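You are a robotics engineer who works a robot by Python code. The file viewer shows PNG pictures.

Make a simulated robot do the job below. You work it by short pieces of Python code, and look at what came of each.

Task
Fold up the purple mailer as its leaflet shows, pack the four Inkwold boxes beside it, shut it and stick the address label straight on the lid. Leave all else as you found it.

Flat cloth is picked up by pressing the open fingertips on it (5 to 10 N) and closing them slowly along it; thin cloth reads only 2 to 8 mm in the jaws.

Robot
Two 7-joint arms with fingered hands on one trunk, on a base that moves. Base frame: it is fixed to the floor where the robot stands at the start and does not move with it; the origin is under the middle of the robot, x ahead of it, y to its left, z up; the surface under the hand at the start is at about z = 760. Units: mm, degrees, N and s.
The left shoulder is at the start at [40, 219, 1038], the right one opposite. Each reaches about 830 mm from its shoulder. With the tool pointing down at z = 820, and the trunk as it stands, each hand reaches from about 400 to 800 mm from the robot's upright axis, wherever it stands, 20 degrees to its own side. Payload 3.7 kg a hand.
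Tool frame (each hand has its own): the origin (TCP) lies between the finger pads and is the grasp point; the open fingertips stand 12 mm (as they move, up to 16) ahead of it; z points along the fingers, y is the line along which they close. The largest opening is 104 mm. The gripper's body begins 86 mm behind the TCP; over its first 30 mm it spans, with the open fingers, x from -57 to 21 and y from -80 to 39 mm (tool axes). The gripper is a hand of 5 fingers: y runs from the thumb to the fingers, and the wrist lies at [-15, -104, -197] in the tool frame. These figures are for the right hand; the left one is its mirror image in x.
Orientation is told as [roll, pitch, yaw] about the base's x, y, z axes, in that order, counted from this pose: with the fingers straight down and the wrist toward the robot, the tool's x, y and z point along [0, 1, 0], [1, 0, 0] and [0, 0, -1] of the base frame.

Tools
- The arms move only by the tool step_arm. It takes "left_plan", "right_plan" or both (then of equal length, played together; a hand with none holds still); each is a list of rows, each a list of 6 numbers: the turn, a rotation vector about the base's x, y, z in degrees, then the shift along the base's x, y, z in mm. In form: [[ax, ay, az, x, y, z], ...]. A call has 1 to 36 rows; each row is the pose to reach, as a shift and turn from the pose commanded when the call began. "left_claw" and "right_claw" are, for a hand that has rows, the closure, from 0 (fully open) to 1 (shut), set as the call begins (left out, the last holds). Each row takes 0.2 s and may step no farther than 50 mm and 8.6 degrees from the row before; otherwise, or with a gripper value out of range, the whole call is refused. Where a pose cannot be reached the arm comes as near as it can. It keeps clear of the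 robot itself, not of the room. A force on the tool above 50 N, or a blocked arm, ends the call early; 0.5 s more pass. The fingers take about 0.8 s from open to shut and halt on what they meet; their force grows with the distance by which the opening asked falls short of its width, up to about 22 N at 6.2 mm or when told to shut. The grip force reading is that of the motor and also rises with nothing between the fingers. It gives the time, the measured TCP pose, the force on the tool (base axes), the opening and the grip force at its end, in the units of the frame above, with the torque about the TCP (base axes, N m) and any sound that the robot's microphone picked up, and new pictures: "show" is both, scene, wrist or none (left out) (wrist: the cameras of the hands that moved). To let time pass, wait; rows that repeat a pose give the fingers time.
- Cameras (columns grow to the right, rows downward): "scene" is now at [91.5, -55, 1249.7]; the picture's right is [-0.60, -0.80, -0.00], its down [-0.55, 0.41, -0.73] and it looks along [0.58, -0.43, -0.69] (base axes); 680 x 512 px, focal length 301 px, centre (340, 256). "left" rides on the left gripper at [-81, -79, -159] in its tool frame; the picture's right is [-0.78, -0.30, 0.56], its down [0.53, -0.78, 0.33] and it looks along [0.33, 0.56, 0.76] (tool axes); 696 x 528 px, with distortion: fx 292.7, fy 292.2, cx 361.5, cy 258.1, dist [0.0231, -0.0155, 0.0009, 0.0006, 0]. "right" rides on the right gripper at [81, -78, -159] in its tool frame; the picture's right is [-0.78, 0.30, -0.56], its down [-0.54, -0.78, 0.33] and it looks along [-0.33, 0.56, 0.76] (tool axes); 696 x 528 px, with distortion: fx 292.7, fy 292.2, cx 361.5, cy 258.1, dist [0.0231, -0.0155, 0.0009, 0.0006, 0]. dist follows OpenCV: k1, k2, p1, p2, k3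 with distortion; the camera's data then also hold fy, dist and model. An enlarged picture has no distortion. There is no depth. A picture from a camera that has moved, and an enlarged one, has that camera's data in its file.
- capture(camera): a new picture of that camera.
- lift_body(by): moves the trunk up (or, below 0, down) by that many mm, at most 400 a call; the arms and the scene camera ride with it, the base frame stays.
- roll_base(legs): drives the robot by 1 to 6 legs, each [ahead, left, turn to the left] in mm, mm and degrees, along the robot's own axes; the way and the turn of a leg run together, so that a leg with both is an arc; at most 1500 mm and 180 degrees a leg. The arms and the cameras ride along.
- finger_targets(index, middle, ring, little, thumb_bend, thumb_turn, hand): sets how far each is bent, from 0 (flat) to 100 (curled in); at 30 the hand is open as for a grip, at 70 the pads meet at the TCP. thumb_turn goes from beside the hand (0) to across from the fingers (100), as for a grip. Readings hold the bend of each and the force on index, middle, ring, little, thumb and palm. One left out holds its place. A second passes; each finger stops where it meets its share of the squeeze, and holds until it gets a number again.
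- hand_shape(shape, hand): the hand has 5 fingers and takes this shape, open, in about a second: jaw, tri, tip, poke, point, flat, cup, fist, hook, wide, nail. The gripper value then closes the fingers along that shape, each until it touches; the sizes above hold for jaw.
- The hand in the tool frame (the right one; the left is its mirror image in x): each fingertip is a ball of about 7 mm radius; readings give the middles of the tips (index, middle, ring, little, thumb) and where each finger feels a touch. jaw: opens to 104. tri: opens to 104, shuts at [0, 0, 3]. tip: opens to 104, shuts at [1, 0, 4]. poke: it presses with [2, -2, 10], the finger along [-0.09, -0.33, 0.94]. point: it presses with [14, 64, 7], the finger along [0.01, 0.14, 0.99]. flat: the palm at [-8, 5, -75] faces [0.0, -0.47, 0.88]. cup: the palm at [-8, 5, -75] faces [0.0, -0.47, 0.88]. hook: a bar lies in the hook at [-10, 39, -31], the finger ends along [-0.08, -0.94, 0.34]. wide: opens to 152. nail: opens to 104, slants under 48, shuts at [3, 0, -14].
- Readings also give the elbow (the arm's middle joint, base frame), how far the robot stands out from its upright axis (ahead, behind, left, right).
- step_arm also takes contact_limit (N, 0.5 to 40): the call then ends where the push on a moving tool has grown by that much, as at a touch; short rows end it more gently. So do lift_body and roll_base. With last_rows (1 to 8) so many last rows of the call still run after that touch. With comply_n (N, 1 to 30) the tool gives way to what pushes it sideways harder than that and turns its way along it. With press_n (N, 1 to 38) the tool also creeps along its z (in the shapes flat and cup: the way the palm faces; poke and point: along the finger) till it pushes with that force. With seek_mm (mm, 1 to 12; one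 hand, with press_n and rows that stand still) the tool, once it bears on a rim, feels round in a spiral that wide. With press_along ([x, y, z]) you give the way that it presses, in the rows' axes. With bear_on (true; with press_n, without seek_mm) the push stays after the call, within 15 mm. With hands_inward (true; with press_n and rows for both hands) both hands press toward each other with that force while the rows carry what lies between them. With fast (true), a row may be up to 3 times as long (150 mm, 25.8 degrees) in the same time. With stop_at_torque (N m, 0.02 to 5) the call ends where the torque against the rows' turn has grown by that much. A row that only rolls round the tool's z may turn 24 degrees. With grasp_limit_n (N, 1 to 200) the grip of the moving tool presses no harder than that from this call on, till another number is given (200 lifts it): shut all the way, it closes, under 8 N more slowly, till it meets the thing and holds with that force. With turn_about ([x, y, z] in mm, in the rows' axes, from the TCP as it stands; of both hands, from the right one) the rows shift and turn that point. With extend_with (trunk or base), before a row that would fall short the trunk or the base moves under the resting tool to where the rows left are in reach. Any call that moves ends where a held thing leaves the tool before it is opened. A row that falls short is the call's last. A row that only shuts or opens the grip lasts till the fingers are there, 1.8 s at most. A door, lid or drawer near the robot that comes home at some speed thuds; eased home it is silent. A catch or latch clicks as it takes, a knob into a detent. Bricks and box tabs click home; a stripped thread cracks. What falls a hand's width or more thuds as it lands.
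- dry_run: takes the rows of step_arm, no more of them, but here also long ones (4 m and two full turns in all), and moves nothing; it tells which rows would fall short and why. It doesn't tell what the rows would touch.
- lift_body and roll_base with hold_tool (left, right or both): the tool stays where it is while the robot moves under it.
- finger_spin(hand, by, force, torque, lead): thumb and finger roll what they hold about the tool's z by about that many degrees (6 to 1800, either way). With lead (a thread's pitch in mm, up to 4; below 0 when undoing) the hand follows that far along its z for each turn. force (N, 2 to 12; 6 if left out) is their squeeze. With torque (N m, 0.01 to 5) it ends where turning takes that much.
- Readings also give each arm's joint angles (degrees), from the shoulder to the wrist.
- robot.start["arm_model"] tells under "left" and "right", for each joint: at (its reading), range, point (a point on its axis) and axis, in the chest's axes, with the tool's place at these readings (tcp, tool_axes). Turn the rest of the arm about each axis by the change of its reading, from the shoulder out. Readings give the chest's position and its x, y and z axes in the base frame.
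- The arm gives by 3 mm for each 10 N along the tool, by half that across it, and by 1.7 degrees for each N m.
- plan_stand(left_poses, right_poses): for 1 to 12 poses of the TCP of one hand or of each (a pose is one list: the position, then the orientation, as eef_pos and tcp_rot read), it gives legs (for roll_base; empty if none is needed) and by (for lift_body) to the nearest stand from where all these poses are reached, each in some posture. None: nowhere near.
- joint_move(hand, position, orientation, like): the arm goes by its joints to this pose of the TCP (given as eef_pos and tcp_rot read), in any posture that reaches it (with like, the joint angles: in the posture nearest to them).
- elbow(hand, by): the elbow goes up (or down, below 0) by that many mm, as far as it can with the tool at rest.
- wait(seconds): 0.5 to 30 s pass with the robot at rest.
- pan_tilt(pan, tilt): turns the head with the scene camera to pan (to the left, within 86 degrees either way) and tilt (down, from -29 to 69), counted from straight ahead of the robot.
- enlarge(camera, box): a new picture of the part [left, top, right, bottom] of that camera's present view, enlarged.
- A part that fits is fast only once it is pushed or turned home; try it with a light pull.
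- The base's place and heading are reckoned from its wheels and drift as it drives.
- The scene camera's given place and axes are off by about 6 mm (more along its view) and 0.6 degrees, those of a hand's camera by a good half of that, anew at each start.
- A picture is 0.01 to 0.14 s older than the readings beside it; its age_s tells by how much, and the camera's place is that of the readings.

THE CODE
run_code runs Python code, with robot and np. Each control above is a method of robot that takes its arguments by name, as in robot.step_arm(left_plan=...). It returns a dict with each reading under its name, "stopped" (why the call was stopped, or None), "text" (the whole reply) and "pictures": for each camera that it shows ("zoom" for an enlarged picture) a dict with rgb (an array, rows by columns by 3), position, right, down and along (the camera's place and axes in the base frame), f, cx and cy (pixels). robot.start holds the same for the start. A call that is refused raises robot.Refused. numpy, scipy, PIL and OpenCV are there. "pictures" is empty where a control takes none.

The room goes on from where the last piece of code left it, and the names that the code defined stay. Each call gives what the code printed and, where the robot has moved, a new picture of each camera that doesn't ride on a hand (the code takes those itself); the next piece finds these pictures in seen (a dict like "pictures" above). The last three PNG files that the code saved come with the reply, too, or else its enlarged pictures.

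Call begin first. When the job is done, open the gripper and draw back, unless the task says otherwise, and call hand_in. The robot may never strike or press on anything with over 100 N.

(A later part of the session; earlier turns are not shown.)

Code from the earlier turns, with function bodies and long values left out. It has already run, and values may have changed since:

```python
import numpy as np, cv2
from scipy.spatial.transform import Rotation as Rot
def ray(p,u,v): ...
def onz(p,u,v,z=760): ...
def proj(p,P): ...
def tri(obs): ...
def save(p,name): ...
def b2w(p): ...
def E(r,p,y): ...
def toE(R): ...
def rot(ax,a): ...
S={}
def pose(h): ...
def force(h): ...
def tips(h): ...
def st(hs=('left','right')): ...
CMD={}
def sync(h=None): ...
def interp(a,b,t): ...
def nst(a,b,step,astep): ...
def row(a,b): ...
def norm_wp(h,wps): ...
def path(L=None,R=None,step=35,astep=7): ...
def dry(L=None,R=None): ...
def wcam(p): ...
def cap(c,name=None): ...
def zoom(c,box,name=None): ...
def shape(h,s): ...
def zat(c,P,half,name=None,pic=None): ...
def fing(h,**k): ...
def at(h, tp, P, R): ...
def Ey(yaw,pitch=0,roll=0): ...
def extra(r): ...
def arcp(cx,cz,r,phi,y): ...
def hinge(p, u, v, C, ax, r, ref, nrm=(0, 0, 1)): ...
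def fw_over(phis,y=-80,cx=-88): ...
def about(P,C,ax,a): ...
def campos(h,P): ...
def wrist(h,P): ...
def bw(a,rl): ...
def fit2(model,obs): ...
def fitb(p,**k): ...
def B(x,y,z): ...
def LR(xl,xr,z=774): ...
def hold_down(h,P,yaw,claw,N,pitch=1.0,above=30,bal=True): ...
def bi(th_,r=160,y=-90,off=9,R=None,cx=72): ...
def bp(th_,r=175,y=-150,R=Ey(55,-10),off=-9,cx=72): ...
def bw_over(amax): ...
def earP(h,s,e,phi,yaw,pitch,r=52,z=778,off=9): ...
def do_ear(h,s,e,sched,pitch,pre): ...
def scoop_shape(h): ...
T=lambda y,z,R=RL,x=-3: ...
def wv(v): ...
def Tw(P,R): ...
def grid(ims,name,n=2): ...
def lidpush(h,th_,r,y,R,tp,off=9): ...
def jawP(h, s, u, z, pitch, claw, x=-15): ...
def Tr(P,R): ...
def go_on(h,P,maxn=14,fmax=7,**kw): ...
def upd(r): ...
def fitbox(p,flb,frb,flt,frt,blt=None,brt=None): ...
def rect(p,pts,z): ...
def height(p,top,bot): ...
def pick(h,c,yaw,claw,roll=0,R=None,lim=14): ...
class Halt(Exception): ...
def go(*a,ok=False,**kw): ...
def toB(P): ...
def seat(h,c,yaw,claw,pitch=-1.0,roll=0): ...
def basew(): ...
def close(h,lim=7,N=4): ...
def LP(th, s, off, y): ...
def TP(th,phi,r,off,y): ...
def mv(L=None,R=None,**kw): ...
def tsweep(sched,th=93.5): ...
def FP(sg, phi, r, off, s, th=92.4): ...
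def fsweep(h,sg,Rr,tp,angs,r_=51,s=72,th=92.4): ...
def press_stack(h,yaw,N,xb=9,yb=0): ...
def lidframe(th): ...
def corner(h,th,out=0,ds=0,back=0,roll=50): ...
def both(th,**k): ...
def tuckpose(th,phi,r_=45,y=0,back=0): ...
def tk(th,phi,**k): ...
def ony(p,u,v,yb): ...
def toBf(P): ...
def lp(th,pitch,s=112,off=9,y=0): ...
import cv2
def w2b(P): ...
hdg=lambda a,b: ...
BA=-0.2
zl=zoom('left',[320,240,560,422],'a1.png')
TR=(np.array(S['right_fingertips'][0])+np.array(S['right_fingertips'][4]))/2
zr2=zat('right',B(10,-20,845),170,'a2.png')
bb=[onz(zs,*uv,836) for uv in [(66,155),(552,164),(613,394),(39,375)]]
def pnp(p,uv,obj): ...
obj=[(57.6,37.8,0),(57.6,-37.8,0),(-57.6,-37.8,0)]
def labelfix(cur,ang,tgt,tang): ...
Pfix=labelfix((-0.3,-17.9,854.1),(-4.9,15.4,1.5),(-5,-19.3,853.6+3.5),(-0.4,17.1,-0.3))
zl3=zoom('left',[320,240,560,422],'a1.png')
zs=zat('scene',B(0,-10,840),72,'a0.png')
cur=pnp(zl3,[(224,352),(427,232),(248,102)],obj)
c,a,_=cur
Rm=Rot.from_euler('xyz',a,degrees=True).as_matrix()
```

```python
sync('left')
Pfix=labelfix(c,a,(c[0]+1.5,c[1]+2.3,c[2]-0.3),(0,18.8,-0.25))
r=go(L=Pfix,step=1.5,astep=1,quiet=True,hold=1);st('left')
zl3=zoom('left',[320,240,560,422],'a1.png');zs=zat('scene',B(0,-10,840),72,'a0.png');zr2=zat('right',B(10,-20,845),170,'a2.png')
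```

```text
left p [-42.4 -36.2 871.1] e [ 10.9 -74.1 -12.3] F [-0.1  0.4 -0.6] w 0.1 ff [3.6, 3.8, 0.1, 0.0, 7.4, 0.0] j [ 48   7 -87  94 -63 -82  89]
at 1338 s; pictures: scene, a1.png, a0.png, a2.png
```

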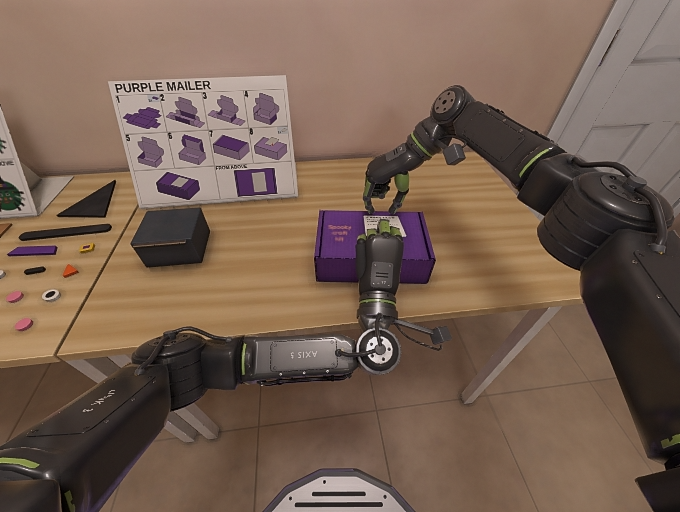

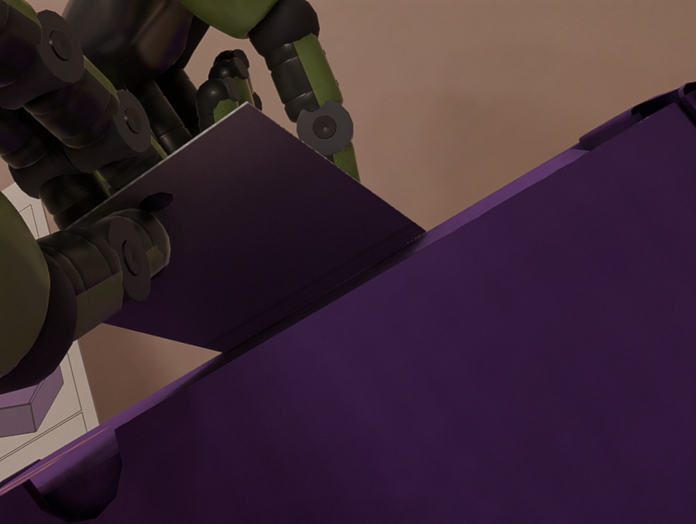

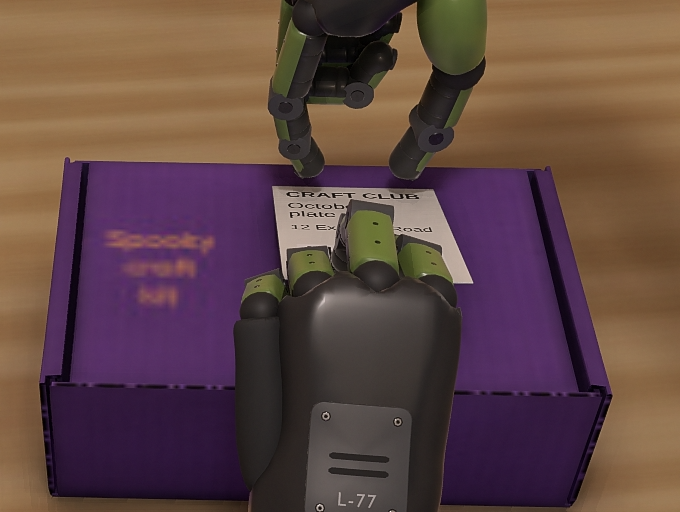

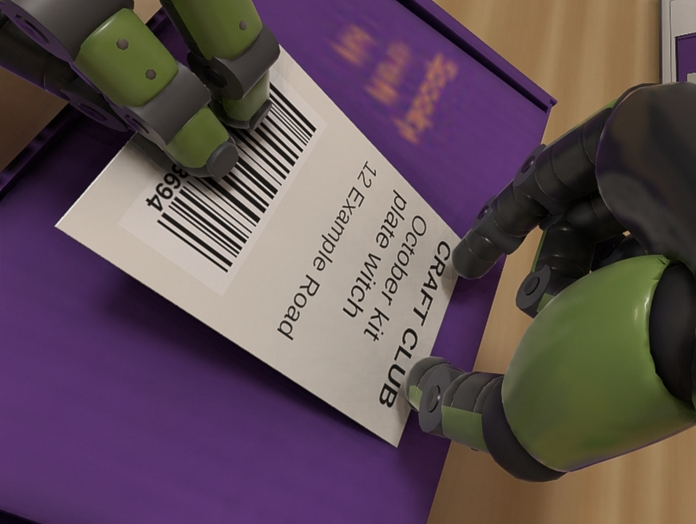

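```python
fr=toB(onz(zr2,398,447,835.5));print(fr)
xp=fr[0]-7
sync('right')
r=go(R=at('right',TR,B(xp,-19.5,851),Ey(90+BA,-1.5)),step=2,quiet=True,hold=1)
print([toB(t) for t in tips('right')[[0,4]]],S['right_finger forces'])
r=go(R=(None,),hold=6,press_n=2.5,bear_on=True)
print([toB(t) for t in tips('right')[[0,4]]]);st('left')
zl3=zoom('left',[320,240,560,422],'a1.png');zs=zat('scene',B(0,-10,840),72,'a0.png');zr2=zat('right',B(10,-20,845),170,'a2.png')
```

```text
[ 53.2 -61.1 835.5]
[array([ 47. ,   1.7, 850.5]), array([ 47.2, -42.8, 850.7])] [0.0, 0.0, 0.0, 0.0, 0.0, 0.0]
  >> left_touch: [[-7.9, -0.2, 3.7], [9.0, -2.5, 3.0], -, -, [-0.4, -2.1, 3.2]]
  >> right_touch: [-, -, -, -, [3.1, -26.0, 11.9]]
right p [ 53.1 -39.7 850.8] e [-0.2 -1.6 89.7] F [ 0.1 -0.2  3.3] w 28.4 ff [0.1, 0.0, 0.1, 0.0, 2.8, 0.1] j [ 88  15 -84  36 121 -78 -72]
[array([ 48. ,   1.9, 847.8]), array([ 48.4, -42.8, 846.9])]
left p [-42.4 -36.2 871. ] e [ 11.  -74.1 -12.4] F [-0.5 -0.9  0.3] w 0.1 ff [3.5, 3.8, 0.1, 0.1, 7.4, 0.1] j [ 48   7 -87  94 -63 -82  89]
at 1341 s; pictures: scene, a1.png, a0.png, a2.png
```

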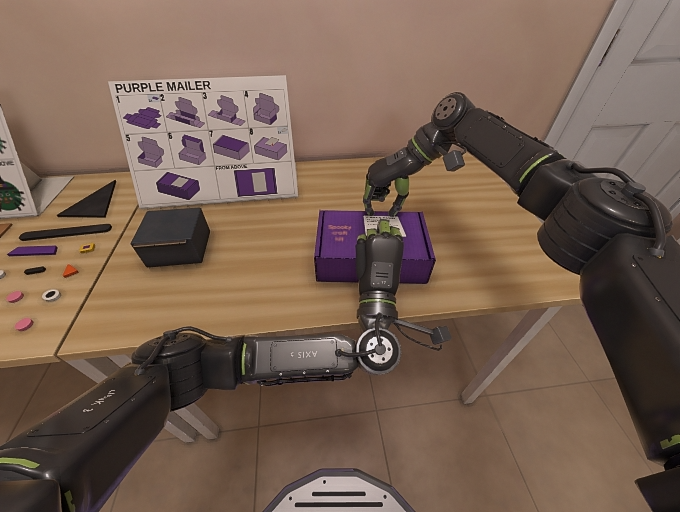

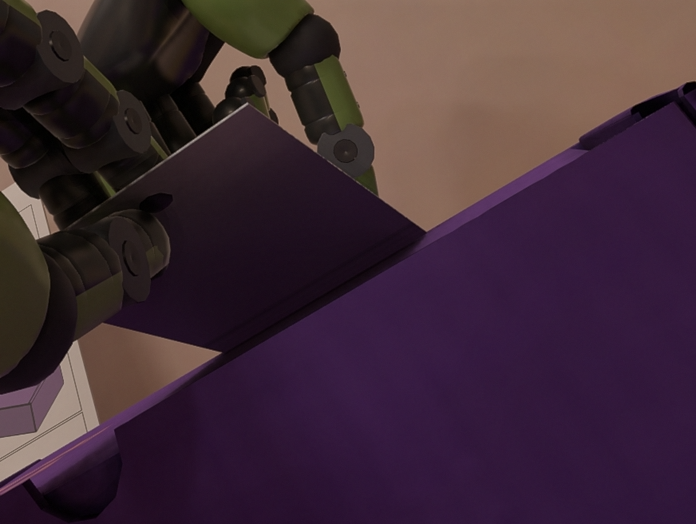

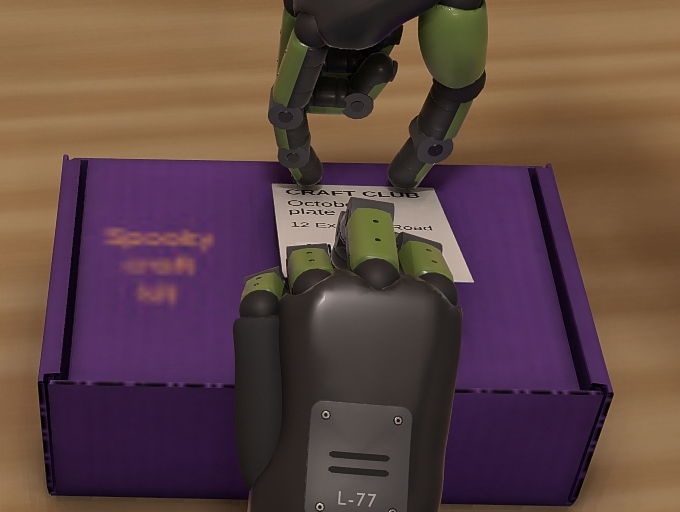

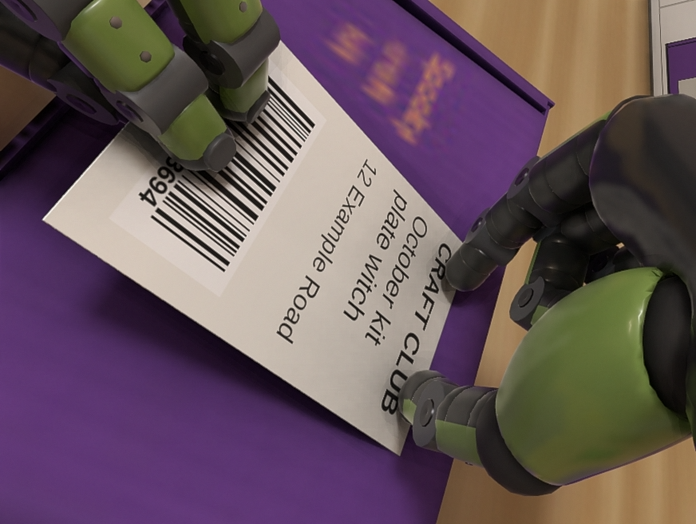

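```python
pt=-1.6
for i in range(4):
    pt+=0.9
    p,Rr=pose('right')
    r=go(R=(None,Ey(89.7,pt)),hold=3,press_n=3.5,bear_on=True,quiet=True)
    f=S['right_finger forces'];print(pt,f,[toB(t) for t in tips('right')[[0,4]]])
    if f[0]>0.7*f[4]: break
st()
zl3=zoom('left',[320,240,560,422],'a1.png');zs=zat('scene',B(0,-10,840),72,'a0.png')
```

```text
-0.7000000000000001 [0.0, 0.0, 0.0, 0.0, 3.0, 0.1] [array([ 48.2,   1.3, 848. ]), array([ 48.5, -41.8, 848.5])]
0.19999999999999996 [2.2, 0.1, 0.0, 0.0, 0.8, 0.1] [array([ 48.7,   1.6, 847.7]), array([ 48.2, -43. , 847.8])]
left p [-42.7 -36.2 871.1] e [ 11.  -74.1 -12.4] F [-1.5  0.6 -0.1] w 0.1 ff [3.7, 3.9, 0.1, 0.0, 7.6, 0.0] j [ 48   7 -87  94 -63 -83  89]
right p [ 53.7 -39.9 851.3] e [ 0.   0.  89.6] F [0.7 0.8 2.2] w 29.4 ff [2.2, 0.1, 0.0, 0.0, 0.8, 0.1] j [ 89  14 -85  35 120 -78 -71]
at 1343 s; pictures: scene, a1.png, a0.png
```

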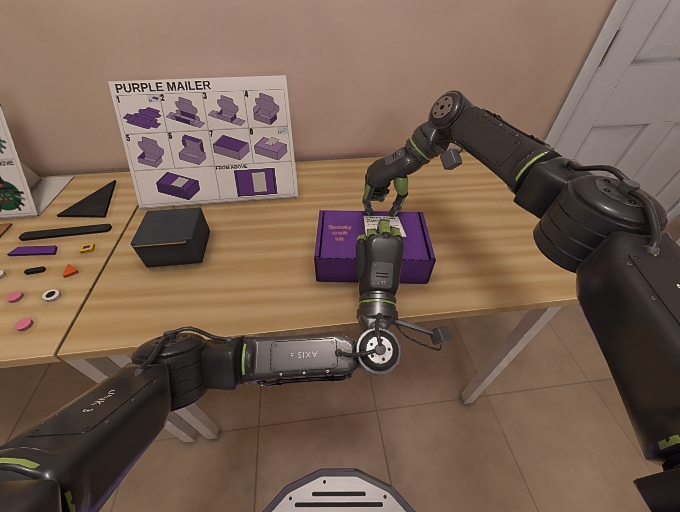

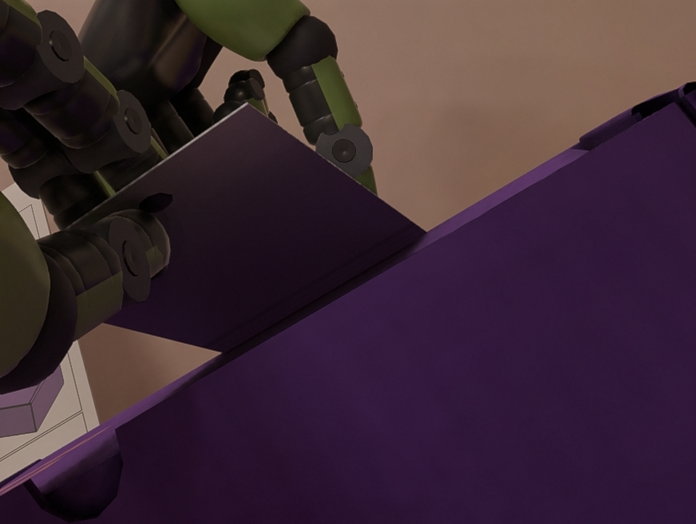

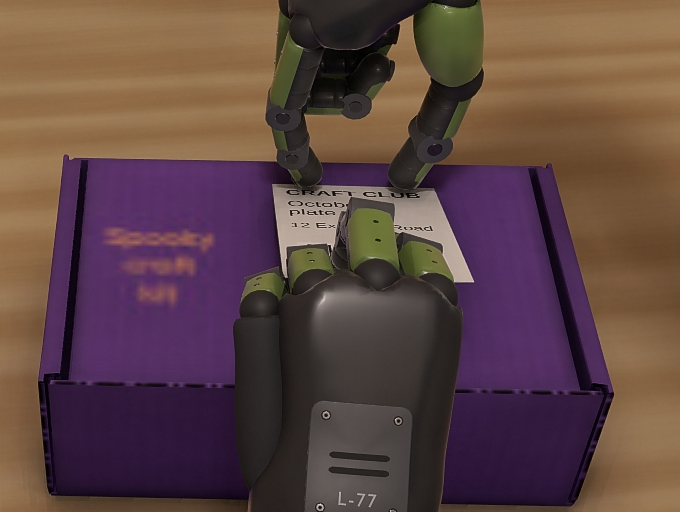

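```python
r=go(L=(None,),lc=0.9,hold=4,quiet=True);st()
zl3=zoom('left',[320,240,560,422],'a1.png')
p=CMD['left'][0].copy()
r=go(L=[(p+[-6,0,-4],None),(p+[-30,0,-4],None)],step=2,quiet=True,hold=3);st()
zl4=zoom('left',[320,240,560,422],'a2.png');zs=zat('scene',B(0,-10,840),72,'a0.png')
```

```text
left p [-42.5 -36.2 871.2] e [ 11.  -74.2 -12.4] F [ 0.2 -0.5  0. ] w 9.3 ff [0.1, 0.0, 0.1, 0.0, 0.3, 0.0] j [ 48   7 -87  94 -63 -82  89]
right p [ 51.9 -40.5 849.5] e [-0.1  0.  89.8] F [ 1.2 -0.4  4.9] w 29.9 ff [2.6, 0.1, 0.1, 0.1, 2.3, 0.1] j [ 89  14 -85  35 120 -78 -71]
left p [-72.2 -35.2 869.3] e [ 11.1 -74.1 -12.4] F [-0.5 -0.5 -0.6] w 11.9 ff [0.1, 0.0, 0.0, 0.1, 0.0, 0.0] j [ 47   7 -90  99 -65 -86  87]
right p [ 52.3 -40.1 847.8] e [-0.1  0.1 89.8] F [-0.3 -0.1  4.1] w 28.0 ff [3.4, 0.1, 0.0, 0.0, 0.0, 0.0] j [ 88  14 -84  35 120 -78 -71]
at 1349 s; pictures: scene, a1.png, a2.png, a0.png
```

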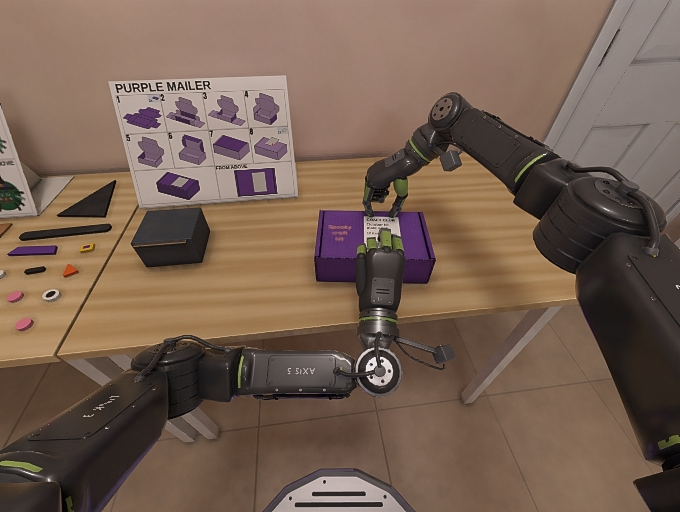

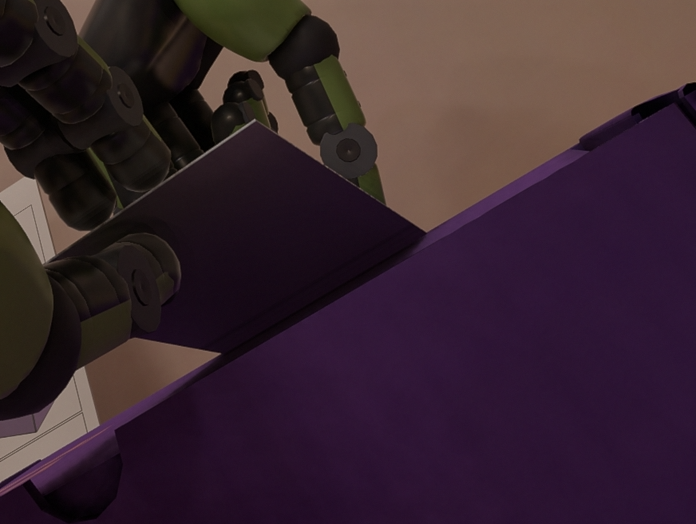

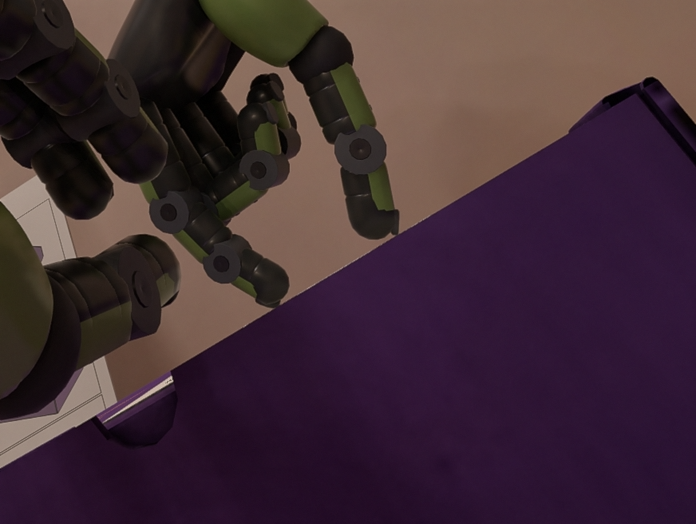

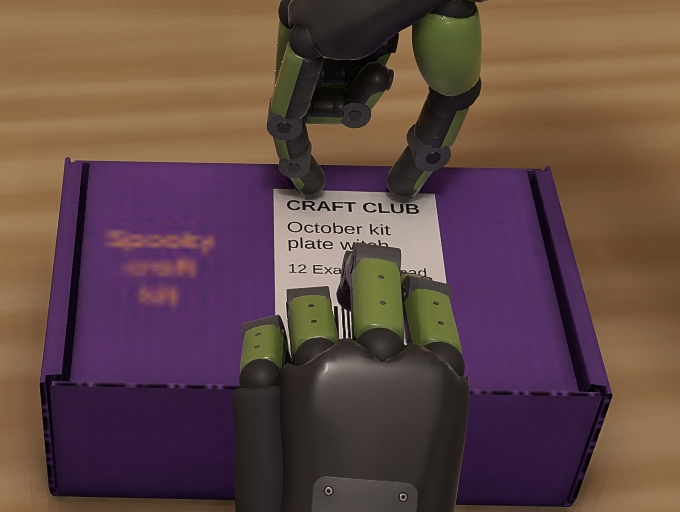

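```python
r=mv(L=[(CMD['left'][0]+[-15,0,40],None),([-90,130,930],Ey(-10,-55)),([-40,200,930],Ey(-40,-15))],quiet=True)
zs=zat('scene',B(0,0,830),72,'a0.png');zl=cap('left','a1.png');st()
```

```text
left p [-40.  200.7 929.2] e [ -0.2 -15.  -40. ] F [-0.5  0.6  0.2] w 12.0 ff [0.0, 0.0, 0.0, 0.0, 0.0, 0.0] j [ 87  56 -78 107  81 -48  12]
right p [ 50.9 -38.7 848.7] e [-0.1  0.1 89.8] F [ 1.7 -0.1  3.9] w 29.4 ff [3.0, 0.0, 0.1, 0.0, 0.6, 0.0] j [ 88  15 -84  35 119 -78 -71]
at 1353 s; pictures: scene, a0.png, a1.png
```

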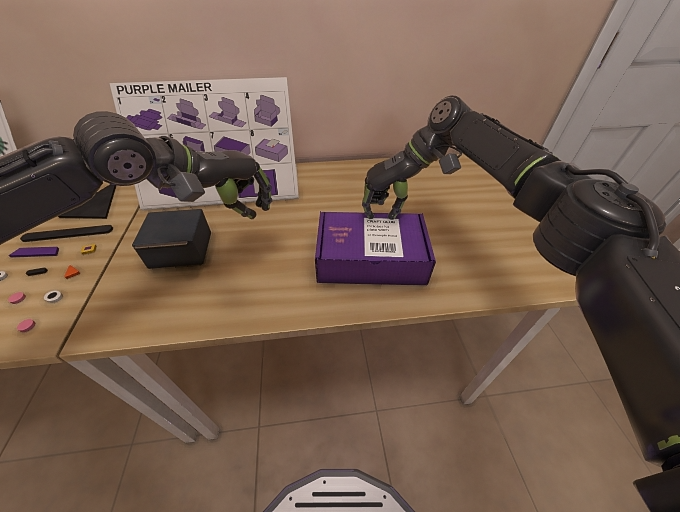

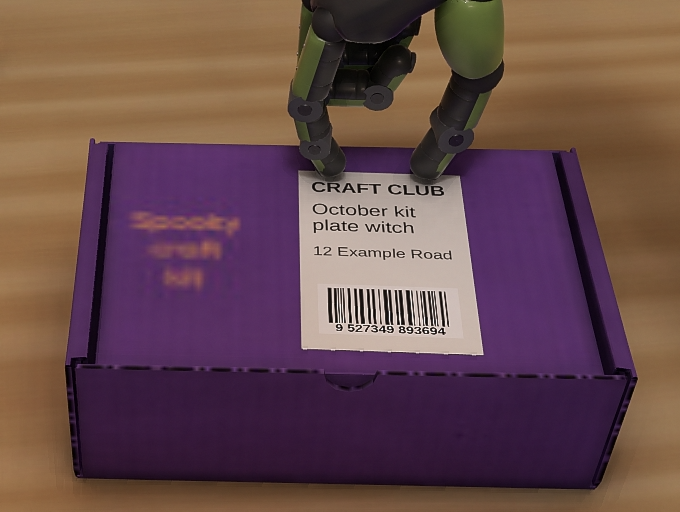

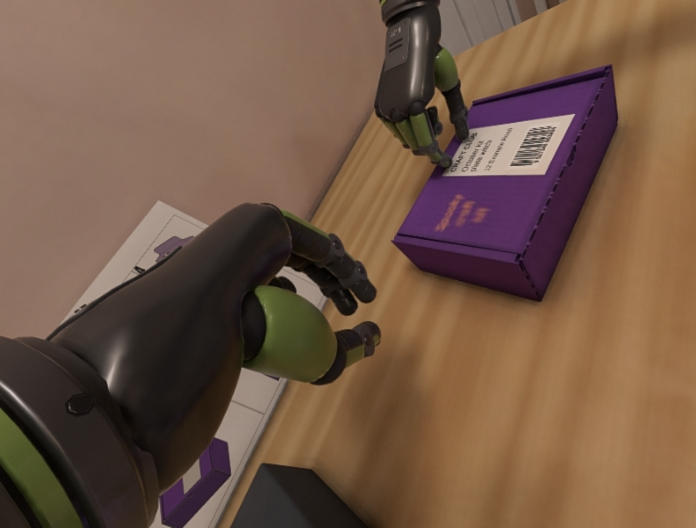

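```python
H=cv2.getPerspectiveTransform(np.float32([[92,139],[575,148],[637,376],[65,359]]),np.float32([[75.5,115.5],[75.5,-115.5],[-74.5,-115.5],[-74.5,115.5]]))
q=cv2.perspectiveTransform(np.float32([[[299,170],[461,175],[484,355],[302,349]]]),H)[0];print(q.round(1),q.mean(0))
print(hdg(q[3],q[0]),hdg(q[2],q[1]),hdg(q[1],q[0])-90,hdg(q[2],q[3])-90)
Lq=[onz(zs,*uv,z) for uv,z in zip([(299,170),(461,175),(484,355),(302,349)],(835.5,835.5,833,833))];print([toB(x) for x in Lq])
print(hdg(Lq[3],Lq[0]),hdg(Lq[2],Lq[1]),hdg(Lq[1],Lq[0])-90,hdg(Lq[2],Lq[3])-90)
g=[onz(zs,*uv,z) for uv,z in zip([(114,144),(553,153),(603,374),(96,364)],(836,836,832,832))];print([toB(x) for x in g])
print(hdg(g[3],g[0]),hdg(g[2],g[1]),hdg(g[1],g[0])-90,hdg(g[2],g[3])-90)
```

```text
[[ 54.4  15.7]
 [ 53.1 -59.6]
 [-65.1 -56.1]
 [-64.7  17.9]] [ -5.59 -20.5 ]
-1.0384185 -1.6729592 -1.0108795 -0.33267212
[array([ 54.5,  18.2, 835.5]), array([ 53. , -57.7, 835.5]), array([-61.5, -55.4, 833. ]), array([-60.2,  20. , 833. ])]
-1.0857492713437913 -1.3521588741158928 -1.3246755078727546 -1.164443422304359
[array([ 71.1, 106.5, 836. ]), array([  70.3, -103.2,  836. ]), array([ -69.9, -103.2,  832. ]), array([-70.3, 105.2, 832. ])]
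0.3097164218590036 -0.17706072072553353 -0.41503990608076435 -0.08928603853139805
at 1353 s; pictures: none, as the robot has not moved
```

```python
def dab(x,y,N,pitch=-0.2,hold=4):
    TRn=(np.array(S['right_fingertips'][0])+np.array(S['right_fingertips'][4]))/2
    Rp_=Ey(89,pitch)
    sync('right')
    go(R=[(CMD['right'][0]*[1,1,0]+[0,0,857],None),at('right',TRn,B(x,y,853),Rp_)],step=12,quiet=True)
    sync('right')
    go(R=at('right',TRn,B(x,y,846),Rp_),step=4,quiet=True)
    go(R=(None,),hold=hold,press_n=N,quiet=True)
    go(R=(None,),hold=2,press_n=N,quiet=True)
    f=S['right_finger forces'];print(x,y,[toB(t).tolist() for t in tips('right')[[0,4]]],f[0],f[4],force('right').round(1))
    return f
r=go(R=(None,Ey(89.7,-0.3)),hold=5,press_n=10,quiet=True);print(S['right_finger forces'])
for x in (20,-4,-28,-52):
    dab(x,-20,10)
sync('right');r=go(R=(CMD['right'][0]+[0,0,14],None),step=5,quiet=True)
zs=zat('scene',B(0,0,830),72,'a0.png');zl=zat('left',B(0,0,830),130,'a1.png')
```

```text
[8.8, 0.0, 0.0, 0.0, 0.2, 0.0]
20 -20 [[19.4, 3.6, 843.5], [17.7, -40.3, 843.9]] 0.6 9.9 [ 0.4 -0.8 10.3]
-4 -20 [[-4.6, 1.7, 842.4], [-5.3, -42.0, 843.0]] 4.1 6.0 [-1.  -0.7  9.9]
-28 -20 [[-29.2, 2.4, 840.6], [-29.9, -41.1, 841.5]] 4.4 5.6 [-1.4 -1.3 10.5]
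-52 -20 [[-49.5, 1.1, 840.4], [-50.6, -42.4, 841.3]] 4.7 5.8 [-0.7 -0.8 10. ]
at 1372 s; pictures: scene, a0.png, a1.png
```

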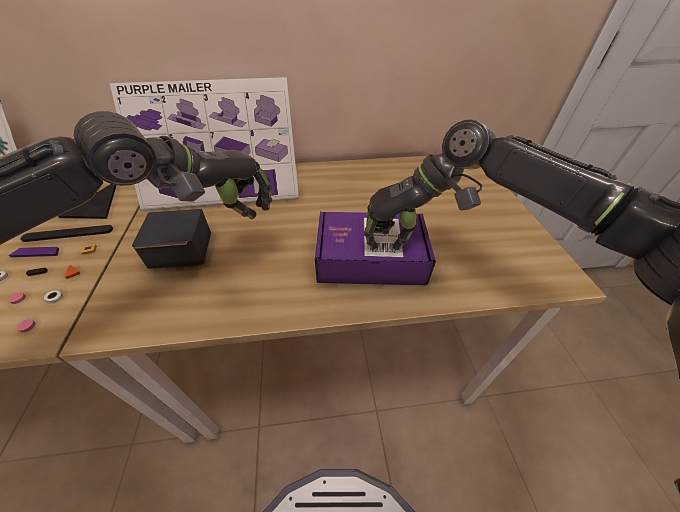

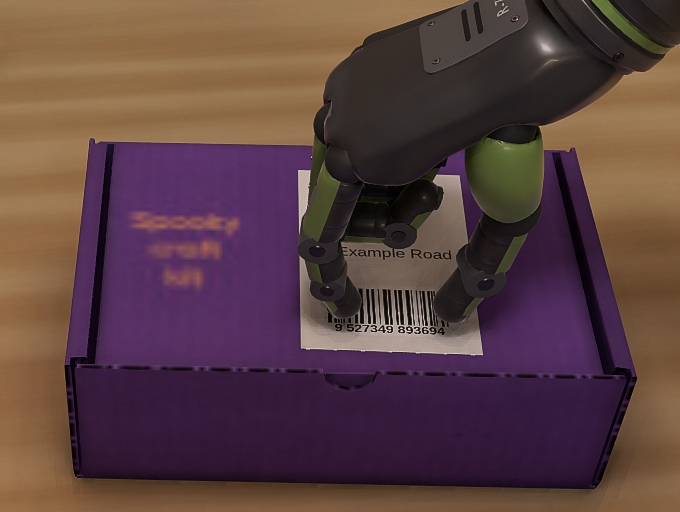

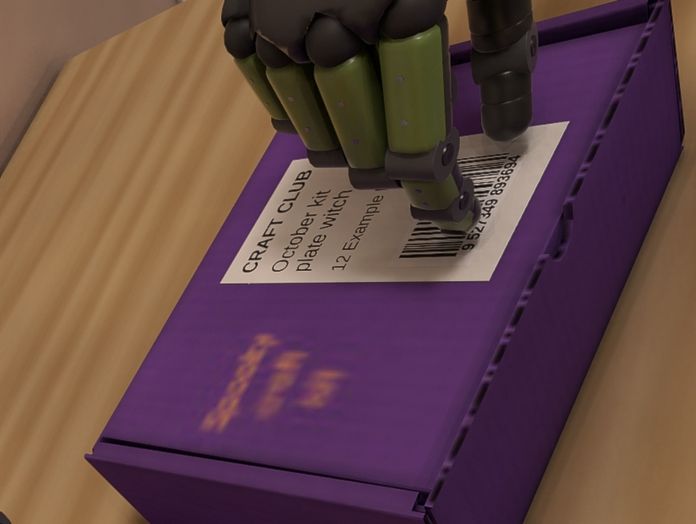

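```python
r=go(R=(None,),rc=0.58,hold=3,quiet=True)
for x in (-54,-28,-4,21,45):
    dab(x,-19.7,12,pitch=-0.2 if x<0 else 0.2)
sync('right');r=go(R=(CMD['right'][0]+[0,0,14],None),step=5,quiet=True)
r=go(R=(None,),rc=0.97,hold=4,quiet=True)
for x in (45,21,-4,-28,-53):
    dab(x,-20,9,pitch=0)
sync('right');r=go(R=(CMD['right'][0]+[0,0,14],None),step=5,quiet=True)
zs=zat('scene',B(0,0,830),72,'a0.png');zl=zat('left',B(0,0,830),130,'a1.png')
```

```text
-54 -19.7 [[-53.0, 9.6, 839.9], [-53.8, -49.4, 839.9]] 3.7 8.4 [-1.6 -2.  12.5]
-28 -19.7 [[-26.9, 11.7, 842.4], [-27.7, -47.6, 843.3]] 2.5 7.8 [-2.1 -1.6 11.3]
-4 -19.7 [[-2.7, 7.0, 841.8], [-4.1, -50.5, 842.1]] 6.8 5.7 [-1.2 -1.6 12.8]
21 -19.7 [[20.9, 11.1, 843.5], [19.7, -46.3, 844.3]] 10.3 2.1 [-0.9 -2.  12.1]
45 -19.7 [[46.0, 11.1, 843.2], [45.8, -46.5, 844.0]] 6.3 5.0 [ 0.5 -1.8 11.8]
45 -20 [[43.9, -12.1, 843.0], [45.6, -29.2, 844.0]] 5.6 3.2 [-2.3 -0.5  8.6]
21 -20 [[20.2, -11.0, 843.8], [21.8, -28.1, 844.6]] 7.0 3.4 [-1.4 -1.2 10.5]
-4 -20 [[-3.6, -10.6, 843.2], [-3.2, -27.2, 844.0]] 6.6 2.1 [-1.3 -0.4  8.6]
-28 -20 [[-28.5, -10.0, 841.8], [-27.6, -26.7, 842.7]] 5.3 4.7 [-1.  -0.4 10. ]
-53 -20 [[-51.7, -10.8, 838.9], [-50.8, -28.0, 840.3]] 3.1 5.8 [-0.2  0.3  8.3]
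at 1421 s; pictures: scene, a0.png, a1.png
```

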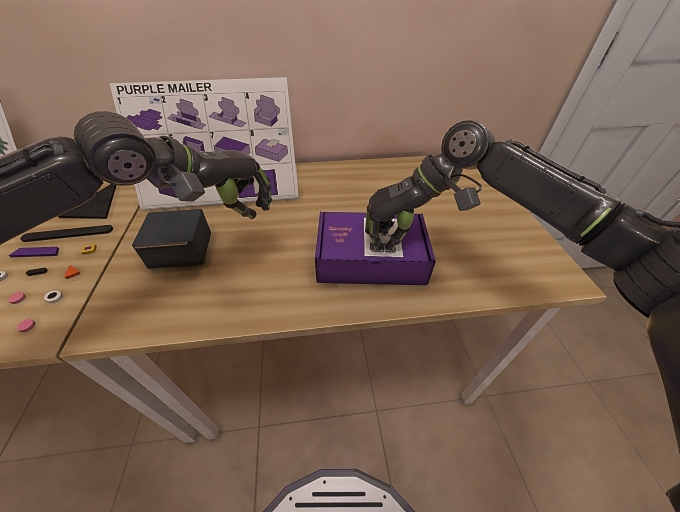

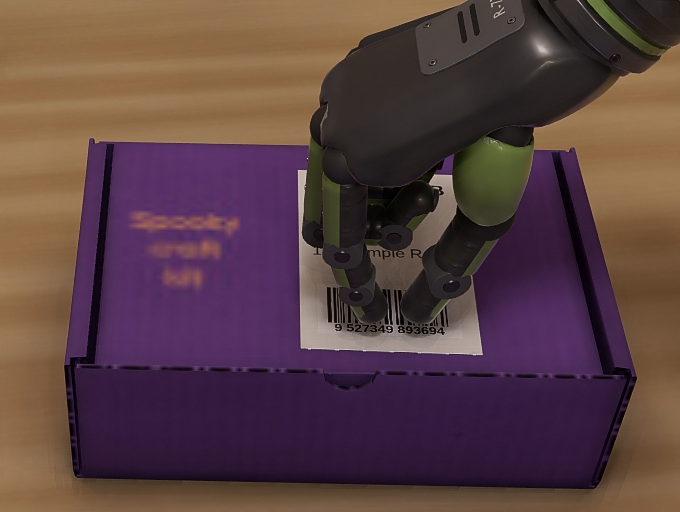

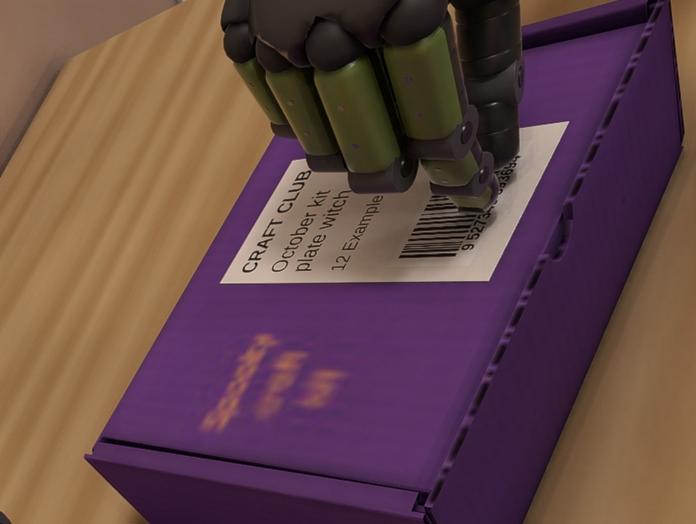

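```python
f=dab(-20,-20,2.5,pitch=0)
r=go(R=(CMD['right'][0]+[25,0,0],None),step=3,press_n=2.5,hold=1)
sync('right');r=go(R=(CMD['right'][0]+[0,0,20],None),step=5,quiet=True)
r=mv(R=[(CMD['right'][0]+[0,0,60],None),([-30,-260,940],Ey(65,0))],rc=0.0,quiet=True)
r=go(L=(None,),lc=0.0,hold=3,quiet=True,grasp_limit_n=200)
upd(robot.wait(seconds=20))
zs=zat('scene',B(0,0,830),72,'a0.png');zl=zat('left',B(0,0,810),150,'a1.png');zr=zat('right',B(0,0,810),150,'a2.png')
```

```text
-20 -20 [[-19.5, -8.9, 841.0], [-19.3, -28.2, 841.4]] 2.6 0.0 [0.6 0.3 3.5]
  >> right_touch: [[3.9, 10.8, 11.4], -, -, -, -]
right p [ 10.2 -37.2 846.3] e [-0.1  0.1 88.9] F [-1.6 -0.3  3.7] w 4.4 ff [3.3, 0.0, 0.1, 0.0, 0.0, 0.0] j [ 80  24 -70  59 104 -77 -57]
at 1460 s; pictures: scene, a0.png, a1.png, a2.png
```

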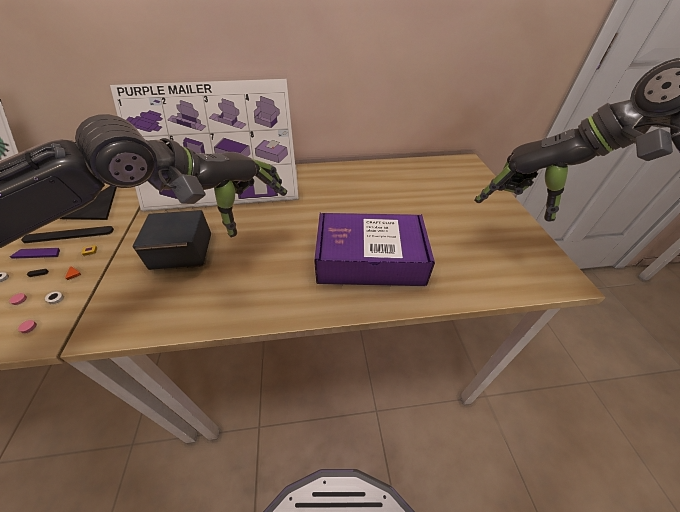

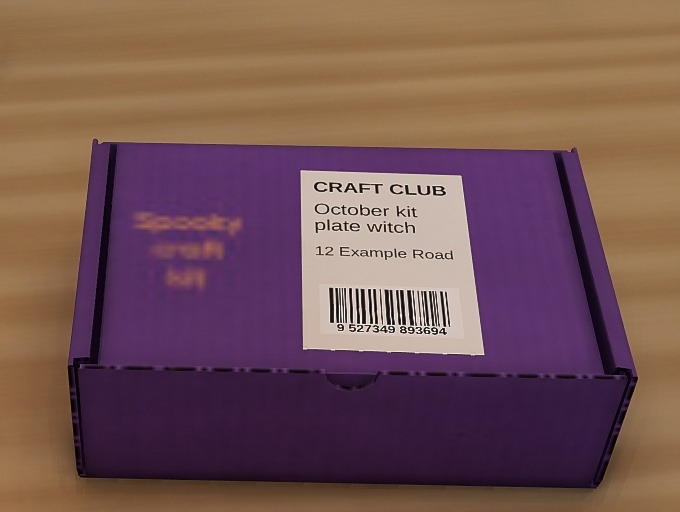

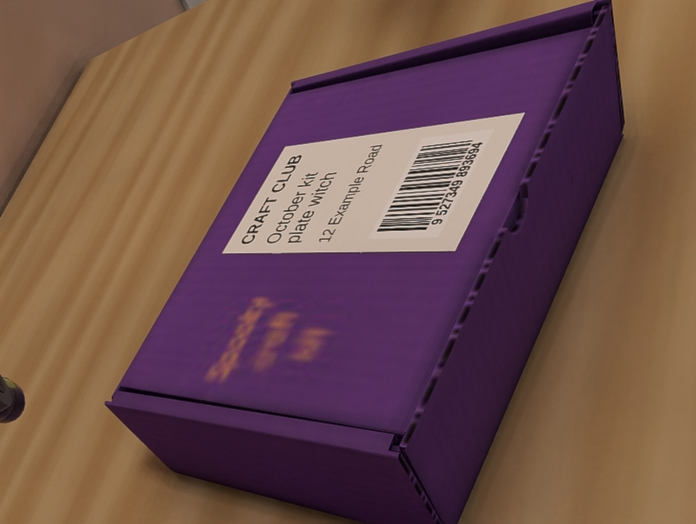

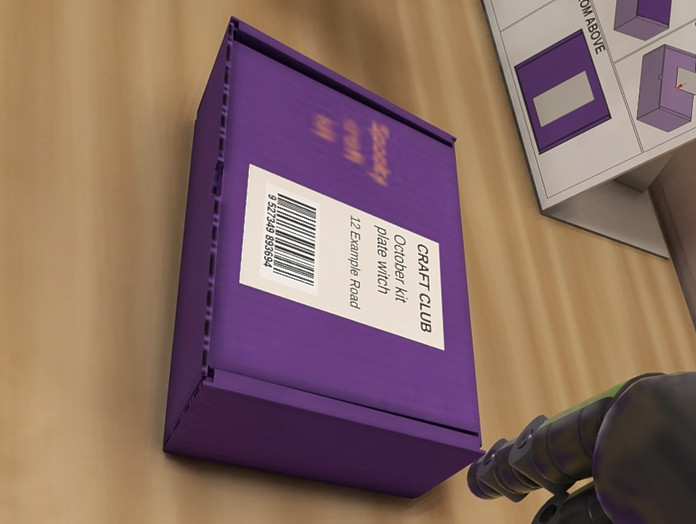

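Request:
hand_in()

```text
Handed in.
```

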